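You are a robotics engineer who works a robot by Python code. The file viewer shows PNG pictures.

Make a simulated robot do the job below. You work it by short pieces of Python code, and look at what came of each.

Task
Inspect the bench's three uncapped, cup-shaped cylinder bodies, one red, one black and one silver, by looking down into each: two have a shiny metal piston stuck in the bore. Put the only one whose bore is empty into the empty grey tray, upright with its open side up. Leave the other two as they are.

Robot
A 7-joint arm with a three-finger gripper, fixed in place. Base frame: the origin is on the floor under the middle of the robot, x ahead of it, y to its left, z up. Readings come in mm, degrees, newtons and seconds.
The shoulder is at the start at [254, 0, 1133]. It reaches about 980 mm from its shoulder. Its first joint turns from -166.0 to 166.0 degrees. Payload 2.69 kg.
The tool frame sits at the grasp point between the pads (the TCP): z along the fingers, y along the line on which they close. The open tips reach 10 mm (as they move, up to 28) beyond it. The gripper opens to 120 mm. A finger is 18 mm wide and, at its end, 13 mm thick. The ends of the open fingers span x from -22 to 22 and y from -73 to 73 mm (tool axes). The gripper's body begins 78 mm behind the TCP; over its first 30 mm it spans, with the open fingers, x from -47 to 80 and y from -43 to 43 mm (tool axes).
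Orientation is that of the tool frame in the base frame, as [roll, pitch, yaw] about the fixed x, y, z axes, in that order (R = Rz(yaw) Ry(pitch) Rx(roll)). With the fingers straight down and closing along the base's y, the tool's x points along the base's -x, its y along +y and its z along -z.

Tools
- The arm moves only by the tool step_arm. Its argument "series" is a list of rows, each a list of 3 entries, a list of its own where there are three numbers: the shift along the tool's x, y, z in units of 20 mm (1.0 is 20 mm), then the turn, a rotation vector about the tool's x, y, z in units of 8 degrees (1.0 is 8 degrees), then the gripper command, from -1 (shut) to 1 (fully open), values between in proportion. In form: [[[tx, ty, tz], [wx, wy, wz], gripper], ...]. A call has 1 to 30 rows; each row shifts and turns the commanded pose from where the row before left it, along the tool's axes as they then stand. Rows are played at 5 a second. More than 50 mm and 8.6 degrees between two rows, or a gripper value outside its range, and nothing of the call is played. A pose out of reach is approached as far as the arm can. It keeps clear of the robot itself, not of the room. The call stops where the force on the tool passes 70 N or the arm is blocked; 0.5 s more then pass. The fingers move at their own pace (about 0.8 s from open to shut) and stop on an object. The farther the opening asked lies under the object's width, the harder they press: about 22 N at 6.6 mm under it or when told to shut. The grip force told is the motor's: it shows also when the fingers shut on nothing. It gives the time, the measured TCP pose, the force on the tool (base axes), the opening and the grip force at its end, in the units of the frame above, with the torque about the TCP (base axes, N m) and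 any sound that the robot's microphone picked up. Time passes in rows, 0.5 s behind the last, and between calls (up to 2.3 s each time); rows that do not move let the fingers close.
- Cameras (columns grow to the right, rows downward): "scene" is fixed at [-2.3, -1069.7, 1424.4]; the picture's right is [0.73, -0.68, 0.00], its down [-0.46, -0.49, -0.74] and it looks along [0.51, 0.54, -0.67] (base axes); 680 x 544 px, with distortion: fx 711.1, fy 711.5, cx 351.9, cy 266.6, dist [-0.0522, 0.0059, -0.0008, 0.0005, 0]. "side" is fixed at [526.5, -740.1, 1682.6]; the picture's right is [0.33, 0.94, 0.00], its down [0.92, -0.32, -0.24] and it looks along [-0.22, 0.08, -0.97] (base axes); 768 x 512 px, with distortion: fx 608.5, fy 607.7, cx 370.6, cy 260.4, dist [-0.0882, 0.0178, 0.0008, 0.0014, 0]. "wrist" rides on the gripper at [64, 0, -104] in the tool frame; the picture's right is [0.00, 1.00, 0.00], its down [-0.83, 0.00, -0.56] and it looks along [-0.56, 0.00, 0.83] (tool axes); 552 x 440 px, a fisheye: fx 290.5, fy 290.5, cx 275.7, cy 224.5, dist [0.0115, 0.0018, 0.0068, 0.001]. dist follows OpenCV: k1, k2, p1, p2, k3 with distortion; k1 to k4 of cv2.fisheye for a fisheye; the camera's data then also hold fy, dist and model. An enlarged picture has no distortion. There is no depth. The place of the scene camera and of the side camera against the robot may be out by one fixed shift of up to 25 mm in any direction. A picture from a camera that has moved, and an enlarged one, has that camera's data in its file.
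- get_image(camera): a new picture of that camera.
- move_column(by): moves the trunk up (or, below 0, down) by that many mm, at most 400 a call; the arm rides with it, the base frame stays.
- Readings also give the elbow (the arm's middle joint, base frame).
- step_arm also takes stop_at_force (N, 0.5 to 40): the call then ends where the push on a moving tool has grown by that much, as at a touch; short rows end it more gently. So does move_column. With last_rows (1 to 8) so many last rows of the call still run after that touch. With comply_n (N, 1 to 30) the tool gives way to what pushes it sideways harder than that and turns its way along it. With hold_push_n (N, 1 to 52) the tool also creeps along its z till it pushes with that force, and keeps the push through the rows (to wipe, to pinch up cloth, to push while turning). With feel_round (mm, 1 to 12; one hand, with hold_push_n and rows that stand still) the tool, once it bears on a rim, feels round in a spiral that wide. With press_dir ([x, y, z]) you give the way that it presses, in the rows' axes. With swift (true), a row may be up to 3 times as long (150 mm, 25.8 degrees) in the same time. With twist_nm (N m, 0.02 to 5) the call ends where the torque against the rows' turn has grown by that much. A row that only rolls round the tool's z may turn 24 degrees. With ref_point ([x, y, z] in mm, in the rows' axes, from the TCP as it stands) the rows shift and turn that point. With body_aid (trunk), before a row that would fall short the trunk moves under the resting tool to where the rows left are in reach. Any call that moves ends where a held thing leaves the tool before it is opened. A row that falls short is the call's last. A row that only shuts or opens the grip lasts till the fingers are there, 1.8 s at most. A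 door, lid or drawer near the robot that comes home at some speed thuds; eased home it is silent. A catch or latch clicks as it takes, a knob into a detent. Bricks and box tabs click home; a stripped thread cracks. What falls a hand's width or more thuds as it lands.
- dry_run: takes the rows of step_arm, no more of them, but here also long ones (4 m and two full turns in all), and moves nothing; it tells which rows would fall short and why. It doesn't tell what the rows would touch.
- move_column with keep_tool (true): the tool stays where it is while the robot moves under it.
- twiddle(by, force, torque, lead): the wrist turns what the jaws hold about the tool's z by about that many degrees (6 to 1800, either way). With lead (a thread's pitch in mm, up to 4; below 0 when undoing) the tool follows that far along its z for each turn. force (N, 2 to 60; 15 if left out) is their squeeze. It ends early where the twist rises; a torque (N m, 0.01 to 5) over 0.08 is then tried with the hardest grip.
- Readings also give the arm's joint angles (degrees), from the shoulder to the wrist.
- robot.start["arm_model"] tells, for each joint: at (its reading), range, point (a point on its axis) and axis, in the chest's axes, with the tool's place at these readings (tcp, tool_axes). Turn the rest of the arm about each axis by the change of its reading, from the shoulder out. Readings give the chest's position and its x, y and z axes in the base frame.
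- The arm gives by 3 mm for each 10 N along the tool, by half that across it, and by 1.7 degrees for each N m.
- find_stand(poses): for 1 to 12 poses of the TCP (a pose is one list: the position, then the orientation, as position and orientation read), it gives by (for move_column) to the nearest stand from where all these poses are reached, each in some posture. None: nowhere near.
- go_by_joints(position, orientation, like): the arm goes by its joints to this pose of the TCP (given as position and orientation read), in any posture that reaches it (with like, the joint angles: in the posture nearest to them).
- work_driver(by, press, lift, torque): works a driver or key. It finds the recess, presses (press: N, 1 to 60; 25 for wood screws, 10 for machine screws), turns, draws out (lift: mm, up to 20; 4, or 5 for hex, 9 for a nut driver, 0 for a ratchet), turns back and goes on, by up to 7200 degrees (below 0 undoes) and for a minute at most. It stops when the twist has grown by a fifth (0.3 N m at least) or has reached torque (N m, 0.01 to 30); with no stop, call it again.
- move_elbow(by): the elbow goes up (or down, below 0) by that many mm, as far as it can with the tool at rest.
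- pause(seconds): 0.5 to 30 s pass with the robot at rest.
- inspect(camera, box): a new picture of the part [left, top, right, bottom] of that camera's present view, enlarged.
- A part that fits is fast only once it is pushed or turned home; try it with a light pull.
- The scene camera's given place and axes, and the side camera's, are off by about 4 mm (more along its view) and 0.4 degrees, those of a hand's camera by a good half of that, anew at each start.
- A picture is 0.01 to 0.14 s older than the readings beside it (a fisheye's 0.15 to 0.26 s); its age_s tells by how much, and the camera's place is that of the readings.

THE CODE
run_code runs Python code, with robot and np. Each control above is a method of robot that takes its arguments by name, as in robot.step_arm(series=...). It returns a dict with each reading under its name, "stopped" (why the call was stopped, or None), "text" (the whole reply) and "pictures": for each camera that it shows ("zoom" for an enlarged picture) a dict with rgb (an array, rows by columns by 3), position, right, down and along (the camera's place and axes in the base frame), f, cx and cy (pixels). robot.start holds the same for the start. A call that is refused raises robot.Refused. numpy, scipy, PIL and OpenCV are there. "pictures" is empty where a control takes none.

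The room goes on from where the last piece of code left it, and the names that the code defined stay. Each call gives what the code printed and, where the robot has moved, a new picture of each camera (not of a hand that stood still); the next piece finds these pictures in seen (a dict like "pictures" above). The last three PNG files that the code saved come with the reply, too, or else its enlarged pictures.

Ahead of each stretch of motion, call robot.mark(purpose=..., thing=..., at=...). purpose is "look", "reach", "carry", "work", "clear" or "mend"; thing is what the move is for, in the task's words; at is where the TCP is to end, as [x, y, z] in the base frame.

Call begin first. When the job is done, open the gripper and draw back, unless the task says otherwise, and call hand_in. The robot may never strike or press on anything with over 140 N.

Request:
begin()

```text
The code runs in /workdir/runs/start0.
time_s: 0.0
position: [197.7, -547.6, 1070.1]
orientation: [179.9, -0.1, 180.0]
contact_force: [0.4, -1.6, 0.8]
moment: [0.04, 0.02, 0.01]
finger_gap: 119.8
grip_force: 0.1
joint angles: [96.9, 30.3, 1.4, 90.5, -0.8, 59.2, -95.3]
elbow: [228.8, -228.3, 1454.0]
trunk travel left (down, up): [-430.0, 156.0]
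chest position: [255.4, -1.1, 1132.7]
chest axes: [[1.0, 0.0002, -0.0004], [-0.0002, 1.0, 0.0008], [0.0004, -0.0008, 1.0]]
at 0 s; pictures: scene, wrist, side
```

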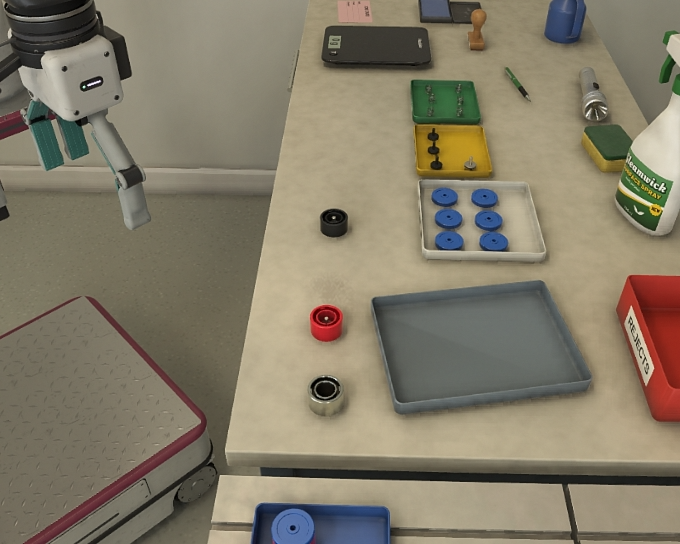

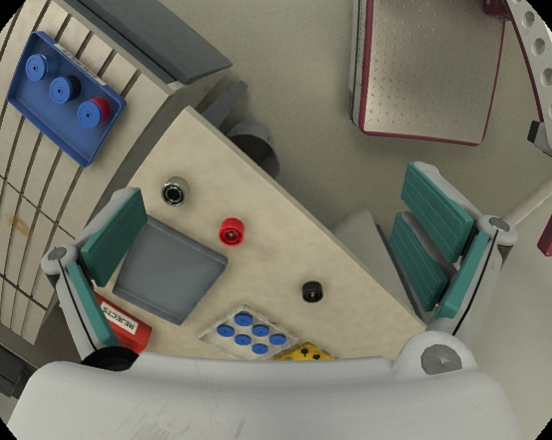

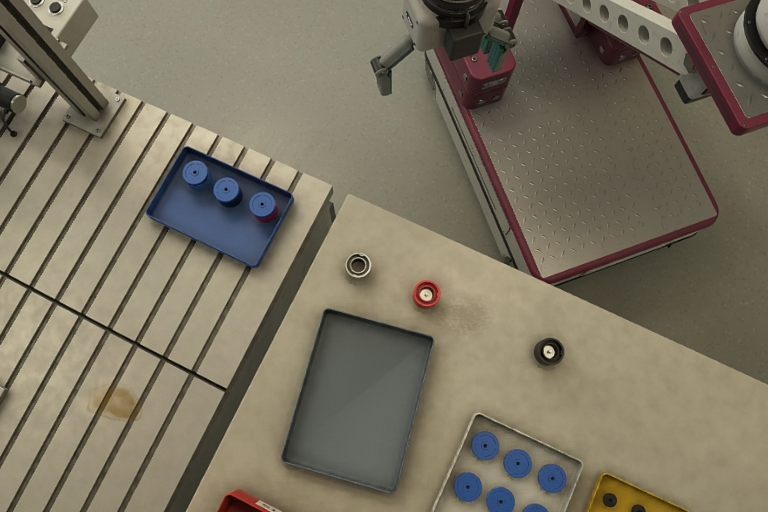

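```python
from PIL import Image
import cv2
Z={}
ims=[]
for n,(u,v) in dict(s=(358,265),r=(427,294),b=(548,352)).items():
    r=robot.inspect(camera="side",box=[u-32,v-32,u+32,v+32])
    Z['side',n]=r['pictures']['zoom']; 
    print(r['text'])
    ims.append(cv2.resize(Z['side',n]['rgb'],(500,500)))
ims2=[]
for n,(u,v) in dict(s=(325,395),r=(326,323),b=(334,222)).items():
    r=robot.inspect(camera="scene",box=[u-32,v-32,u+32,v+32])
    Z['scene',n]=r['pictures']['zoom']; 
    ims2.append(cv2.resize(Z['scene',n]['rgb'],(500,500)))
Image.fromarray(np.vstack([np.hstack(ims),np.hstack(ims2)])).save('a.png')
print({k:v for k,v in Z['side','s'].items() if k!='rgb'},Z['side','s']['rgb'].shape)
print(robot.start.keys())
print({k:{a:b for a,b in v.items() if a!='rgb'} for k,v in robot.start['pictures'].items()})
```

```text
7.98 times; it has an f, cx and cy of its own
7.97 times; it has an f, cx and cy of its own
7.83 times; it has an f, cx and cy of its own
{'position': array([ 526.5, -740.1, 1682.6]), 'right': array([0.3342, 0.9425, 0.    ]), 'down': array([ 0.9155, -0.3246, -0.2377]), 'along': array([-0.224 ,  0.0794, -0.9713]), 'f': 4857.0, 'cx': 484.9, 'cy': 218.9, 'age_s': 0.089} (512, 768, 3)
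dict_keys(['stopped', 'text', 'time_s', 'position', 'orientation', 'contact_force', 'moment', 'finger_gap', 'grip_force', 'joint angles', 'elbow', 'trunk travel left (down, up)', 'chest position', 'chest axes', 'pictures', 'arm_model'])
{'scene': {'position': array([   -2.3, -1069.7,  1424.4]), 'right': array([ 0.7313, -0.6821,  0.    ]), 'down': array([-0.4585, -0.4916, -0.7403]), 'along': array([ 0.505 ,  0.5414, -0.6723]), 'f': 711.1, 'cx': 351.9, 'cy': 266.6, 'fy': 711.5, 'dist': array([-0.0522,  0.0059, -0.0008,  0.0005,  0.    ]), 'model': 'radial', 'age_s': 0.083}, 'wrist': {'position': array([ 134.9, -548.1, 1174.5]), 'right': array([-5.9e-03,  1.0e+00,  6.0e-04]), 'down': array([0.8324, 0.0045, 0.5542]), 'along': array([ 0.5542,  0.0037, -0.8324]), 'f': 290.5, 'cx': 275.7, 'cy': 224.5, 'fy': 290.5, 'dist': array([0.0115, 0.0018, 0.0068, 0.001 ]), 'model': 'fisheye', 'age_s': 0.181}, 'side': {'position': array([ 526.5, -740.1, 1682.6]), 'right': array([0.3342, 0.9425, 0.    ]), 'down': array([ 0.9155, -0.3246, -0.2377]), 'along': array([-0.224 ,  0.0794, -0.9713]), 'f': 608.5, 'cx': 370.6, 'cy': 260.4, 'fy': 607.7, 'dist': array([-0.0882,  0.0178,  0.0008,  0.0014,  0.    ]), 'model': 'radial', 'age_s': 0.089}}
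at 0 s; pictures: a.png
```

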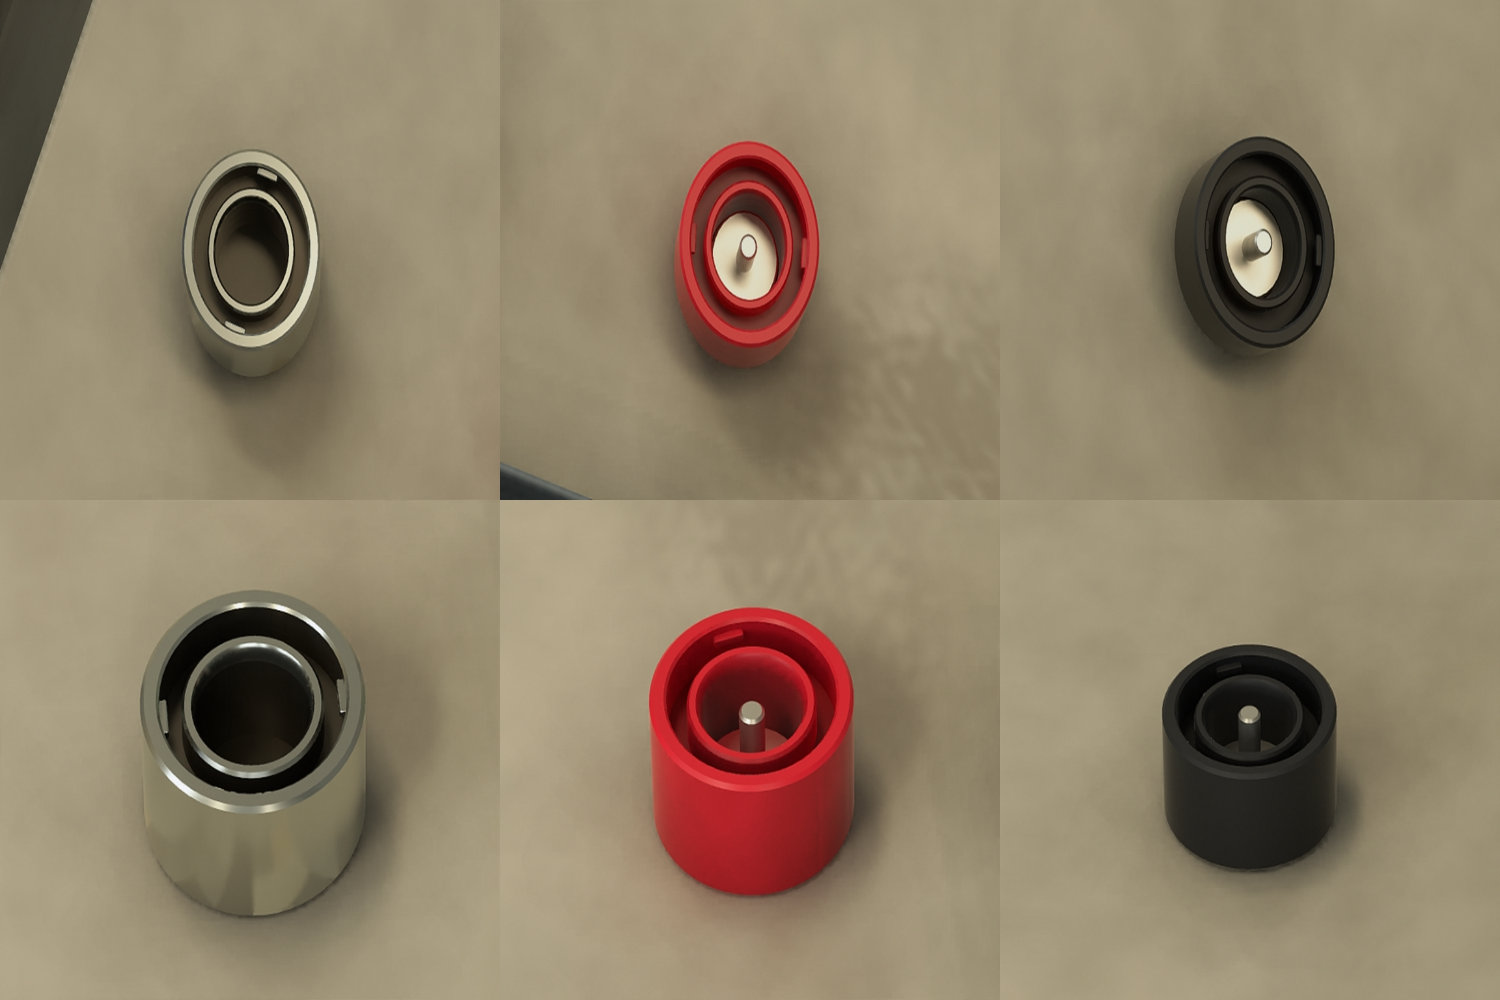

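```python
ims=[]
for n,(u,v) in dict(s=(175,191),r=(232,232),b=(312,292)).items():
    r=robot.inspect(camera="wrist",box=[u-30,v-24,u+30,v+24])
    Z['wrist',n]=r['pictures']['zoom']
    ims.append(Z['wrist',n]['rgb'])
    print({k:v for k,v in Z['wrist',n].items() if k!='rgb'})
Image.fromarray(np.hstack(ims)).save('a.png')
Image.fromarray(np.hstack([Z['side',n]['rgb'] for n in 'srb'])).save('b.png')
Image.fromarray(np.hstack([Z['scene',n]['rgb'] for n in 'srb'])).save('c.png')
print(ims[0].shape)
```

```text
{'position': array([ 134.9, -548.1, 1174.5]), 'right': array([-5.9e-03,  1.0e+00,  6.0e-04]), 'down': array([0.8324, 0.0045, 0.5542]), 'along': array([ 0.5542,  0.0037, -0.8324]), 'f': 2059.2, 'cx': 1033.9, 'cy': 531.5, 'age_s': 0.181}
{'position': array([ 134.9, -548.1, 1174.5]), 'right': array([-5.9e-03,  1.0e+00,  6.0e-04]), 'down': array([0.8324, 0.0045, 0.5542]), 'along': array([ 0.5542,  0.0037, -0.8324]), 'f': 2059.2, 'cx': 592.3, 'cy': 221.0, 'age_s': 0.181}
{'position': array([ 134.9, -548.1, 1174.5]), 'right': array([-5.9e-03,  1.0e+00,  6.0e-04]), 'down': array([0.8324, 0.0045, 0.5542]), 'along': array([ 0.5542,  0.0037, -0.8324]), 'f': 2059.2, 'cx': 6.2, 'cy': -220.6, 'age_s': 0.181}
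(552, 552, 3)
at 0 s; pictures: a.png
```

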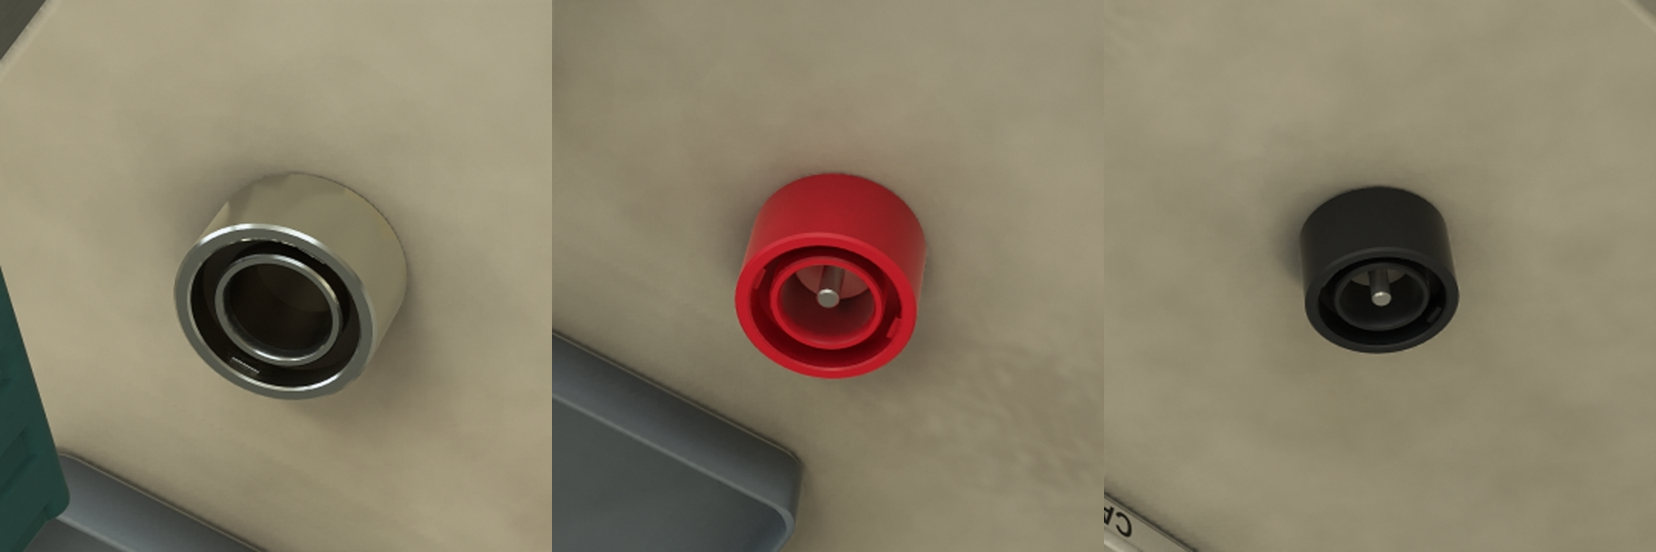

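View /workdir/runs/start0/b.png

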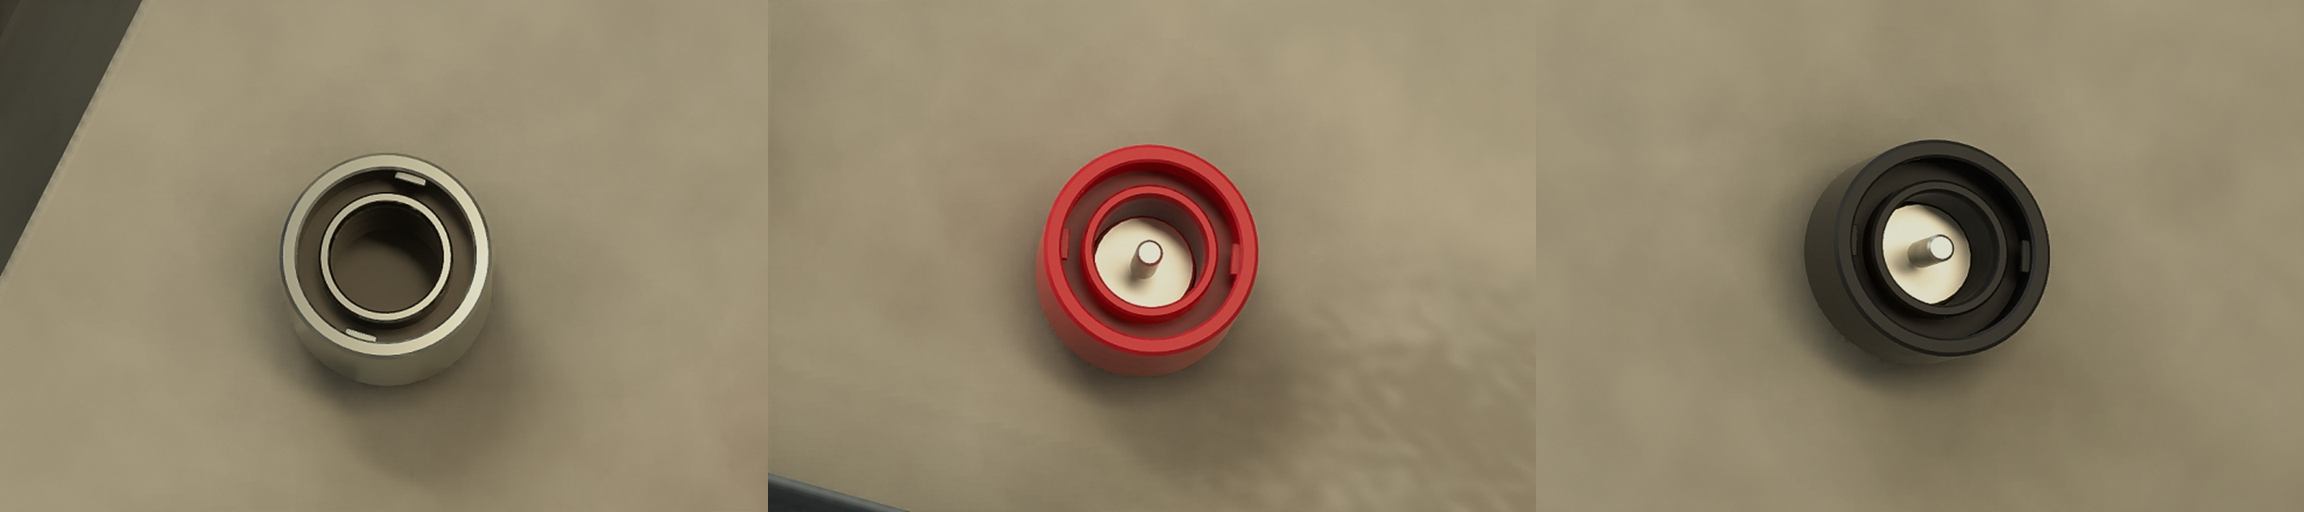

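View /workdir/runs/start0/c.png

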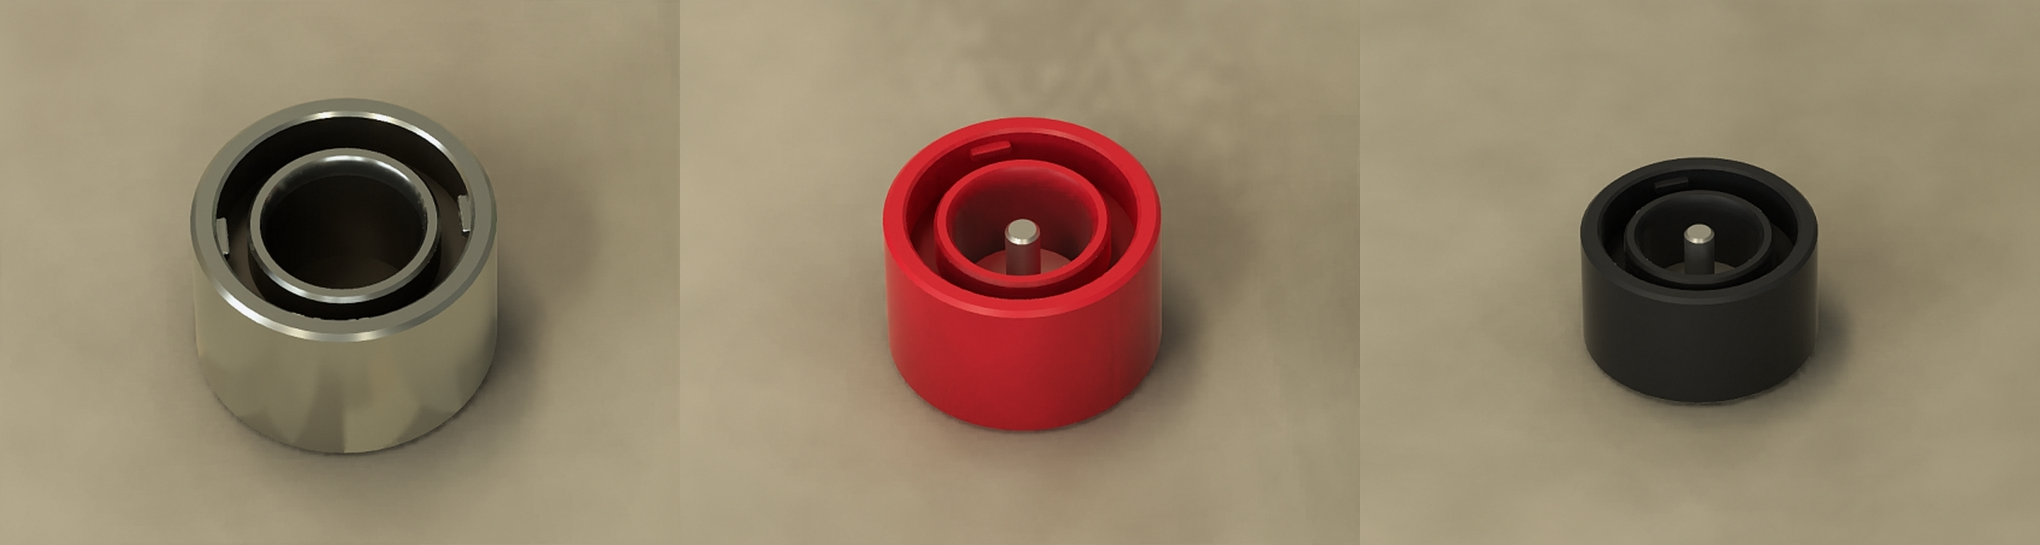

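```python
from scipy.optimize import least_squares
from scipy.spatial.transform import Rotation as Rot
def ray(c,u,v):
    K=np.array([[c['f'],0,c['cx']],[0,c.get('fy',c['f']),c['cy']],[0,0,1.]])
    p=np.array([[[u,v]]],float)
    if c.get('model')=='fisheye': x,y=cv2.fisheye.undistortPoints(p,K,np.array(c['dist'],float))[0,0]
    elif 'dist' in c: x,y=cv2.undistortPoints(p,K,np.array(c['dist'],float))[0,0]
    else: x,y=(u-c['cx'])/c['f'],(v-c['cy'])/c['f']
    d=x*c['right']+y*c['down']+c['along']
    return np.array(c['position'],float),d/np.linalg.norm(d)
def tri(rs):
    A=np.zeros((3,3));b=np.zeros(3)
    for o,d in rs:
        M=np.eye(3)-np.outer(d,d);A+=M;b+=M@o
    p=np.linalg.solve(A,b)
    return p,[round(np.linalg.norm(np.cross(p-o,d)),1) for o,d in rs]
def onz(r,z):
    o,d=r; return o+d*(z-o[2])/d[2]
px={('side','s'):(386,255),('side','r'):(1150-768,250),('side','b'):(1941-1536,248),
('scene','s'):(344,219),('scene','r'):(1022-680,216),('scene','b'):(1699-1360,229),
('wrist','s'):(274,312),('wrist','r'):(826-552,305),('wrist','b'):(1381-1104,300)}
for n in 'srb':
    rs=[ray(Z[c,n],*px[c,n]) for c in ('side','scene','wrist')]
    print(n,tri(rs),tri(rs[:2]))
    p=tri(rs[:2])[0]
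    for c,w in (('side',dict(s=210,r=215,b=217)),('scene',dict(s=306,r=278,b=237))):
        print('  dia',w[n]/Z[c,n]['f']*((p-Z[c,n]['position'])@Z[c,n]['along']))
def res(x):
    o=[]
    for i,n in enumerate('srb'):
        p=x[3+3*i:6+3*i]
        for c in ('side','scene','wrist'):
            a,d=ray(Z[c,n],*px[c,n])
            if c!='wrist': a=a+x[:3]
            o+=list(np.cross(p-a,d))
    return o
s=least_squares(res,[0,0,0]+[300,-600,850]*3);print(s.x.reshape(-1,3),s.cost)
P0=robot.start['pictures']
for a,b in [((326,309),(398,408)),((435,335),(371,297)),((393,493),(544,280)),((281,461),(593,381))]:
    print(tri([ray(P0['side'],*a),ray(P0['scene'],*b)]))
```

```text
s (array([ 320.09849155, -692.73088836,  803.57752432]), [np.float64(6.3), np.float64(11.5), np.float64(10.0)]) (array([ 318.27385964, -685.08432521,  783.60235937]), [np.float64(2.0), np.float64(2.0)])
  dia 39.95955008378556
  dia 40.68599018058686
r (array([ 394.2825453 , -611.01567365,  803.60203432]), [np.float64(5.6), np.float64(11.8), np.float64(9.8)]) (array([ 393.80847883, -601.99415638,  783.97480999]), [np.float64(2.6), np.float64(2.6)])
  dia 40.49221268581102
  dia 40.626142640044606
b (array([ 533.95784491, -470.53782072,  801.79798859]), [np.float64(5.5), np.float64(12.6), np.float64(9.8)]) (array([ 536.7136547 , -457.98757376,  780.98156947]), [np.float64(3.3), np.float64(3.3)])
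  dia 40.78983725138978
  dia 40.543101114066694
[[  12.27736629  -15.87917      17.95965873]
 [ 330.5144288  -701.01328203  801.61224073]
 [ 406.13801278 -617.66604561  801.6328722 ]
 [ 548.93870622 -474.06516537  799.20722855]] 22.153820202006656
(array([ 364.8156313 , -753.56807323,  772.85859545]), [np.float64(1.2), np.float64(1.2)])
(array([ 457.59566188, -614.03068546,  784.11410594]), [np.float64(1.1), np.float64(1.1)])
(array([ 646.15226498, -747.91876257,  784.83477712]), [np.float64(2.1), np.float64(2.1)])
(array([ 553.06324406, -884.52466238,  778.79835442]), [np.float64(1.5), np.float64(1.5)])
at 0 s; pictures: none, as the robot has not moved
```

```python
last=robot.start
def Rm(o): return Rot.from_euler('xyz',o,degrees=True).as_matrix()
def rows_path(pts,g0,g1,cur=None):
    cur=cur or last
    R=Rm(cur['orientation']); p=np.array(cur['position'],float); rows=[]
    for i,q in enumerate(pts):
        d=R.T@(np.array(q)-p)/20; p=np.array(q)
        rows.append([[float(a) for a in d],[0,0,0],float(g0+(g1-g0)*(i+1)/len(pts))])
    return rows
def line(tgt,n,cur=None):
    cur=cur or last
    p=np.array(cur['position'],float); t=np.arange(1,n+1)/n; s=3*t**2-2*t**3
    return [p+(np.array(tgt)-p)*a for a in s]
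G=lambda mm: mm/60-1
print(robot.dry_run(series=rows_path([[330,-701,865],[330,-701,806],[330,-701,870],[517,-766,870],[517,-766,806],[517,-766,950]],1,1))['text'])
tgt=[330,-701,865]
robot.mark(purpose="reach",thing="silver cylinder body (empty bore)",at=[330,-701,807])
last=robot.step_arm(series=rows_path(line(tgt,12),1,G(68)))
print(last['text'])
```

```text
would fall short: row 4, 5, 6 (row 4: the arm is stretched; short by 112.0 mm and 0.0 degrees; no clear posture reaches the last pose from here; with body_aid the robot looks for a place from which the rows are in reach)
time_s: 3.5
position: [329.4, -697.9, 868.3]
orientation: [-180.0, -0.2, 180.0]
contact_force: [0.4, 0.8, 1.0]
moment: [0.0, -0.04, 0.0]
finger_gap: 67.7
grip_force: 0.1
joint angles: [84.3, 68.5, 1.1, 50.7, -1.3, 60.7, -83.2]
elbow: [293.3, -377.3, 1238.0]
joints allow a turn about the tool's z of: [280.0, -100.0]
trunk travel left (down, up): [-430.0, 156.0]
chest position: [255.6, -1.6, 1132.7]
chest axes: [[1.0, 0.0, -0.0005], [0.0, 1.0, 0.0012], [0.0005, -0.0012, 1.0]]
at 4 s; pictures: scene, wrist, side
```

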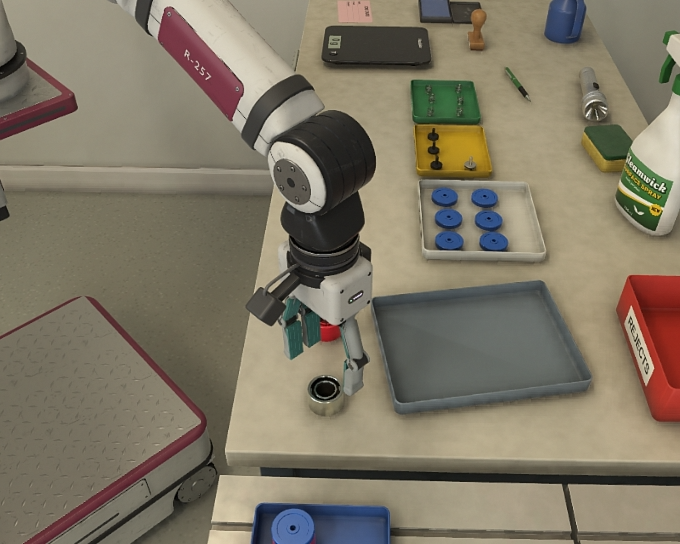

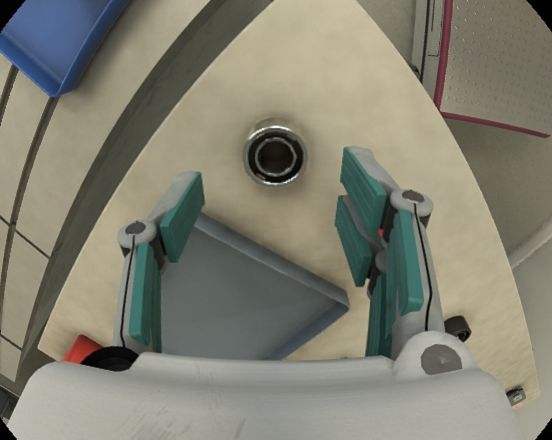

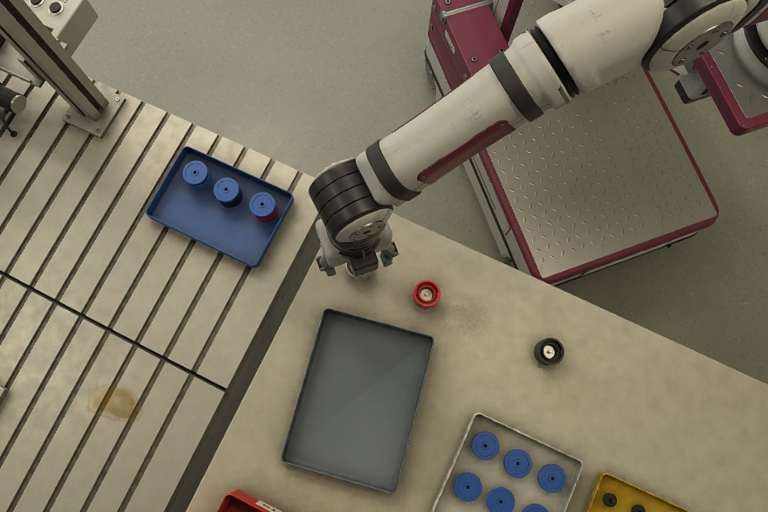

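```python
W1=seen['wrist']; S1=seen
r=robot.inspect(camera="wrist",box=[225,105,325,205]); Z['w1']=r['pictures']['zoom']
Image.fromarray(cv2.resize(Z['w1']['rgb'],None,fx=2,fy=2,interpolation=cv2.INTER_CUBIC)).save('a.png')
print({k:v for k,v in Z['w1'].items() if k!='rgb'})
r=robot.inspect(camera="scene",box=[260,300,400,430]); Z['sc1']=r['pictures']['zoom']
Image.fromarray(cv2.resize(Z['sc1']['rgb'],None,fx=2,fy=2,interpolation=cv2.INTER_CUBIC)).save('b.png')
print(robot.start['arm_model'])
o=[180,0,180]
for p in ([330,-701,806],[517,-766,808],[500,-730,808],[490,-705,808],[482,-692,808],[460,-720,808]):
    try: print(p,robot.find_stand(poses=[p+o])['text'])
    except Exception as e: print(p,e)
    print('   ',robot.dry_run(series=rows_path([p],0,0))['text'])
```

```text
{'position': array([ 266.3, -700.3,  972.3]), 'right': array([-0.0041,  1.    , -0.0021]), 'down': array([0.833 , 0.0046, 0.5533]), 'along': array([ 5.534e-01,  5.000e-04, -8.330e-01]), 'f': 1479.6, 'cx': 279.8, 'cy': 651.0, 'age_s': 0.166}
{'at': [96.86, 30.28, 1.36, 90.52, -0.81, 59.2, -95.27], 'range': [[-164.0, 164.0], [-84.0, 118.0], [-147.0, 147.0], [2.0, 147.0], [-164.0, 164.0], [-115.0, 115.0], [-172.0, 172.0]], 'point': [[-0.4, 0.8, -156.5], [-0.5, 1.0, 1.3], [-7.6, -57.8, 103.0], [-27.2, -228.2, 320.8], [-38.4, -343.0, 297.0], [-57.0, -545.4, 176.1], [-57.0, -545.5, 106.1]], 'axis': [[0.0004, -0.0008, -1.0], [0.9928, -0.1194, 0.0005], [-0.0605, -0.4998, 0.864], [0.995, -0.099, 0.0124], [-0.0787, -0.8559, -0.5112], [0.9958, -0.0918, 0.0003], [0.0003, -0.001, -1.0]], 'slides': [False, False, False, False, False, False, False], 'tcp': [-56.9, -545.7, -59.3], 'tool_axes': [[-1.0, -0.0001, -0.0003], [-0.0001, 1.0, -0.001], [0.0003, -0.001, -1.0]]}
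[330, -701, 806] by: -100.0
    every row is in reach
[517, -766, 808] by: None
    would fall short: row 1 (row 1: the arm is stretched; short by 123.0 mm and 0.0 degrees; no clear posture reaches the last pose from here; with body_aid the robot looks for a place from which the rows are in reach)
[500, -730, 808] by: None
    would fall short: row 1 (row 1: the arm is stretched; short by 70.0 mm and 0.0 degrees; no clear posture reaches the last pose from here; it does with the tool turned by [-30.0, 0.0, 0.0] degrees about the base axes; with body_aid the robot looks for a place from which the rows are in reach)
[490, -705, 808] by: None
    would fall short: row 1 (row 1: the arm is stretched; short by 12.0 mm and 0.0 degrees; the last pose is in reach with the trunk moved by -50.0 mm; with body_aid the robot looks for a place from which the rows are in reach)
[482, -692, 808] by: None
    every row is in reach
[460, -720, 808] by: None
    would fall short: row 1 (row 1: the arm is stretched; short by 25.0 mm and 0.0 degrees; the last pose is in reach with the trunk moved by -50.0 mm; with body_aid the robot looks for a place from which the rows are in reach)
at 4 s; pictures: scene, wrist, side, a.png, b.png
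```

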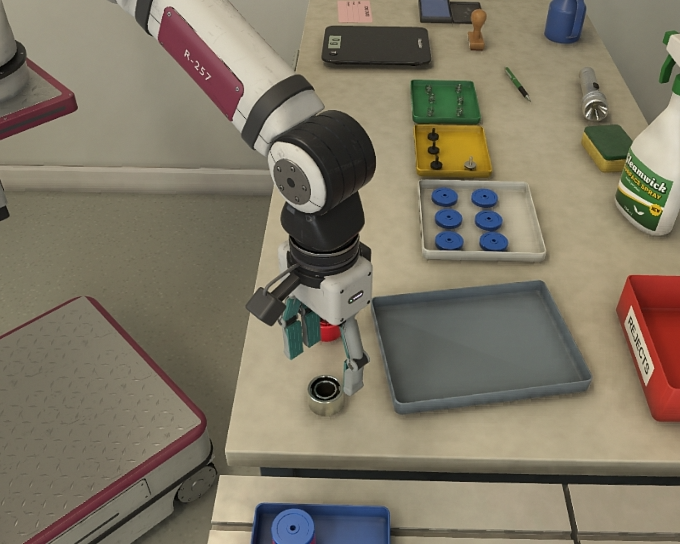

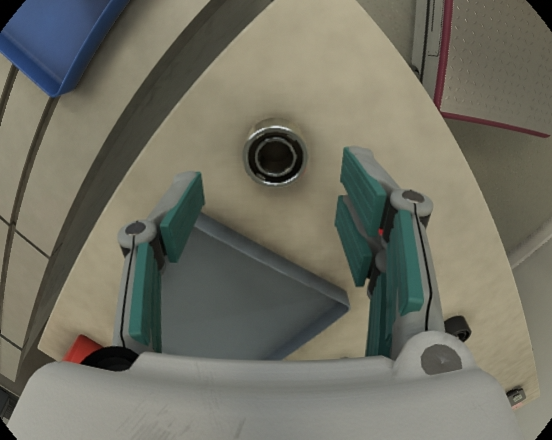

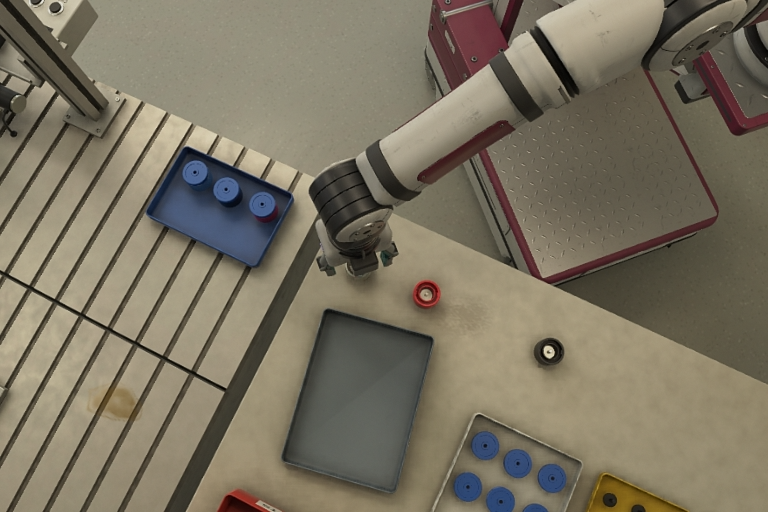

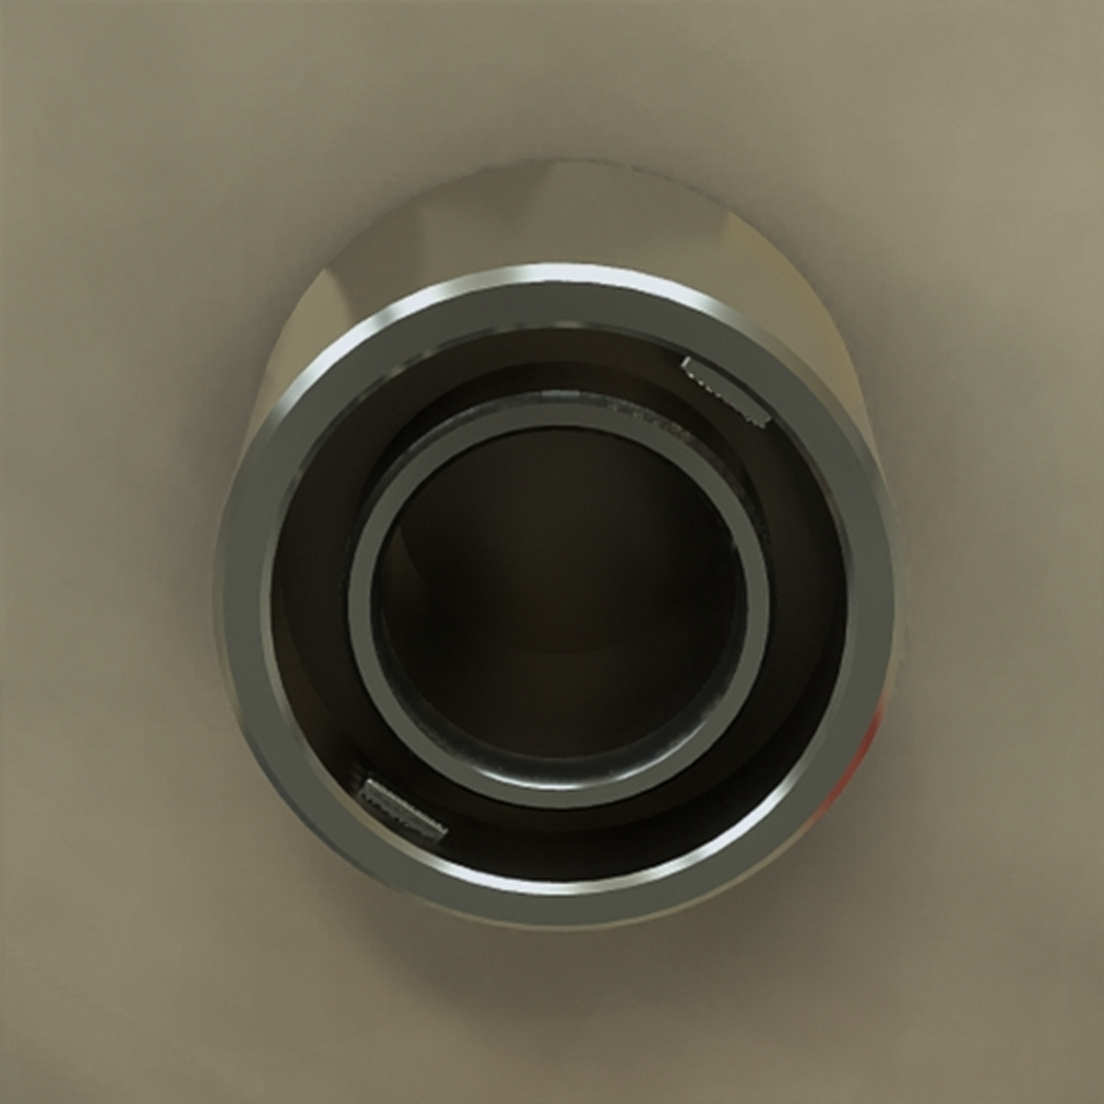

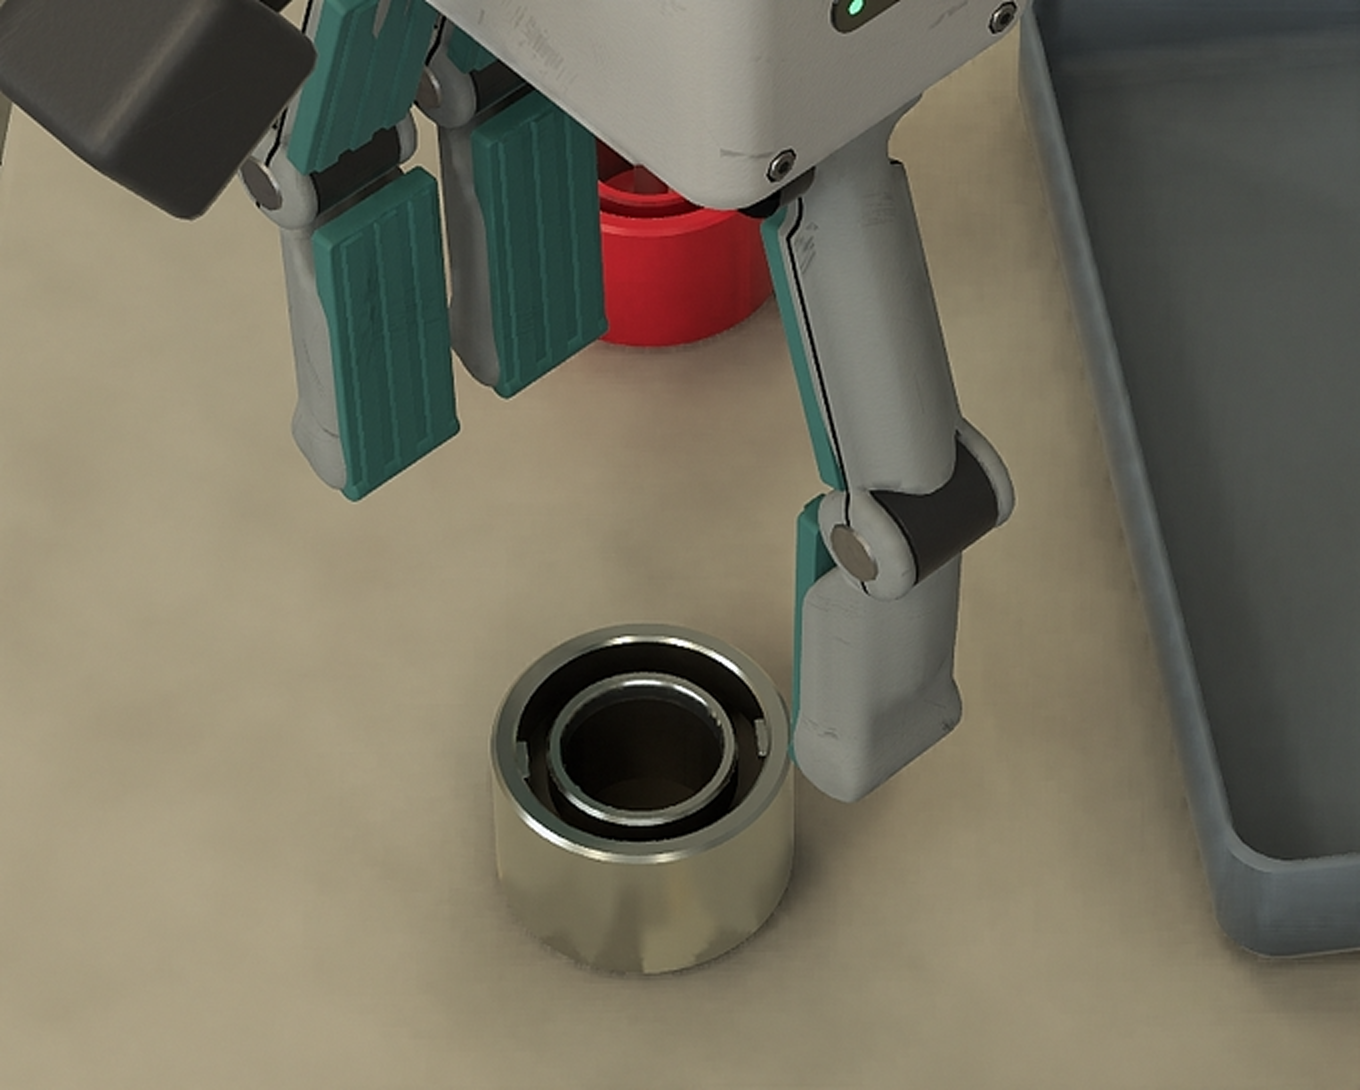

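```python
c=Z['w1']
for z in (797,799,801,803):
    P=[onz(ray(c,u/2,v/2),z) for u,v in ((213,600),(905,605),(560,263),(560,933))]
    print(z,np.linalg.norm(P[0]-P[1]),np.linalg.norm(P[2]-P[3]),(P[2][0]+P[3][0])/2,(P[0][1]+P[1][1])/2)
    o,d=ray(c,280,158/2); t=(P[2][0]-o[0])/d[0]; print('   base z',(o+t*d)[2])
print(tri([ray(c,559/2,603/2),ray(Z['wrist','s'],*px['wrist','s'])]))
sh=s.x[:3]
# height from scene
c=Z['scene','s']; o,d=ray(c,344,341); a=onz((o+sh,d),800.5); o,d=ray(c,346,454); o=o+sh
t=((a-o)[:2]@d[:2])/(d[:2]@d[:2]); print('scene base',a,o+t*d)
r=robot.inspect(camera="wrist",box=[170,180,370,380]); Z['w2']=r['pictures']['zoom']
Image.fromarray(cv2.resize(Z['w2']['rgb'],None,fx=2,fy=2,interpolation=cv2.INTER_CUBIC)).save('a.png')
r=robot.inspect(camera="side",box=[260,295,460,505]); Z['sd2']=r['pictures']['zoom']
Image.fromarray(cv2.resize(Z['sd2']['rgb'],None,fx=2,fy=2,interpolation=cv2.INTER_CUBIC)).save('b.png')
r=robot.inspect(camera="scene",box=[360,260,610,430]); Z['sc2']=r['pictures']['zoom']
Image.fromarray(cv2.resize(Z['sc2']['rgb'],None,fx=2,fy=2,interpolation=cv2.INTER_CUBIC)).save('c.png')
```

```text
797 42.535036028669495 42.83860178090494 332.2453009652447 -700.438813927014
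   base z 770.8275491603113
799 42.049753244543254 42.34985561112845 331.4929301613058 -700.4372301970996
   base z 773.1261509953333
801 41.56447046041689 41.86110944135207 330.7405593573669 -700.4356464671849
   base z 775.4247528303556
803 41.07918767629065 41.37236327157564 329.988188553428 -700.4340627372703
   base z 777.7233546653775
(array([ 329.06983617, -700.32697876,  803.59102173]), [np.float64(0.3), np.float64(0.3)])
scene base [ 316.86655904 -713.47105506  800.5       ] [ 316.59550237 -713.2478375   775.8334169 ]
at 4 s; pictures: a.png, b.png, c.png
```

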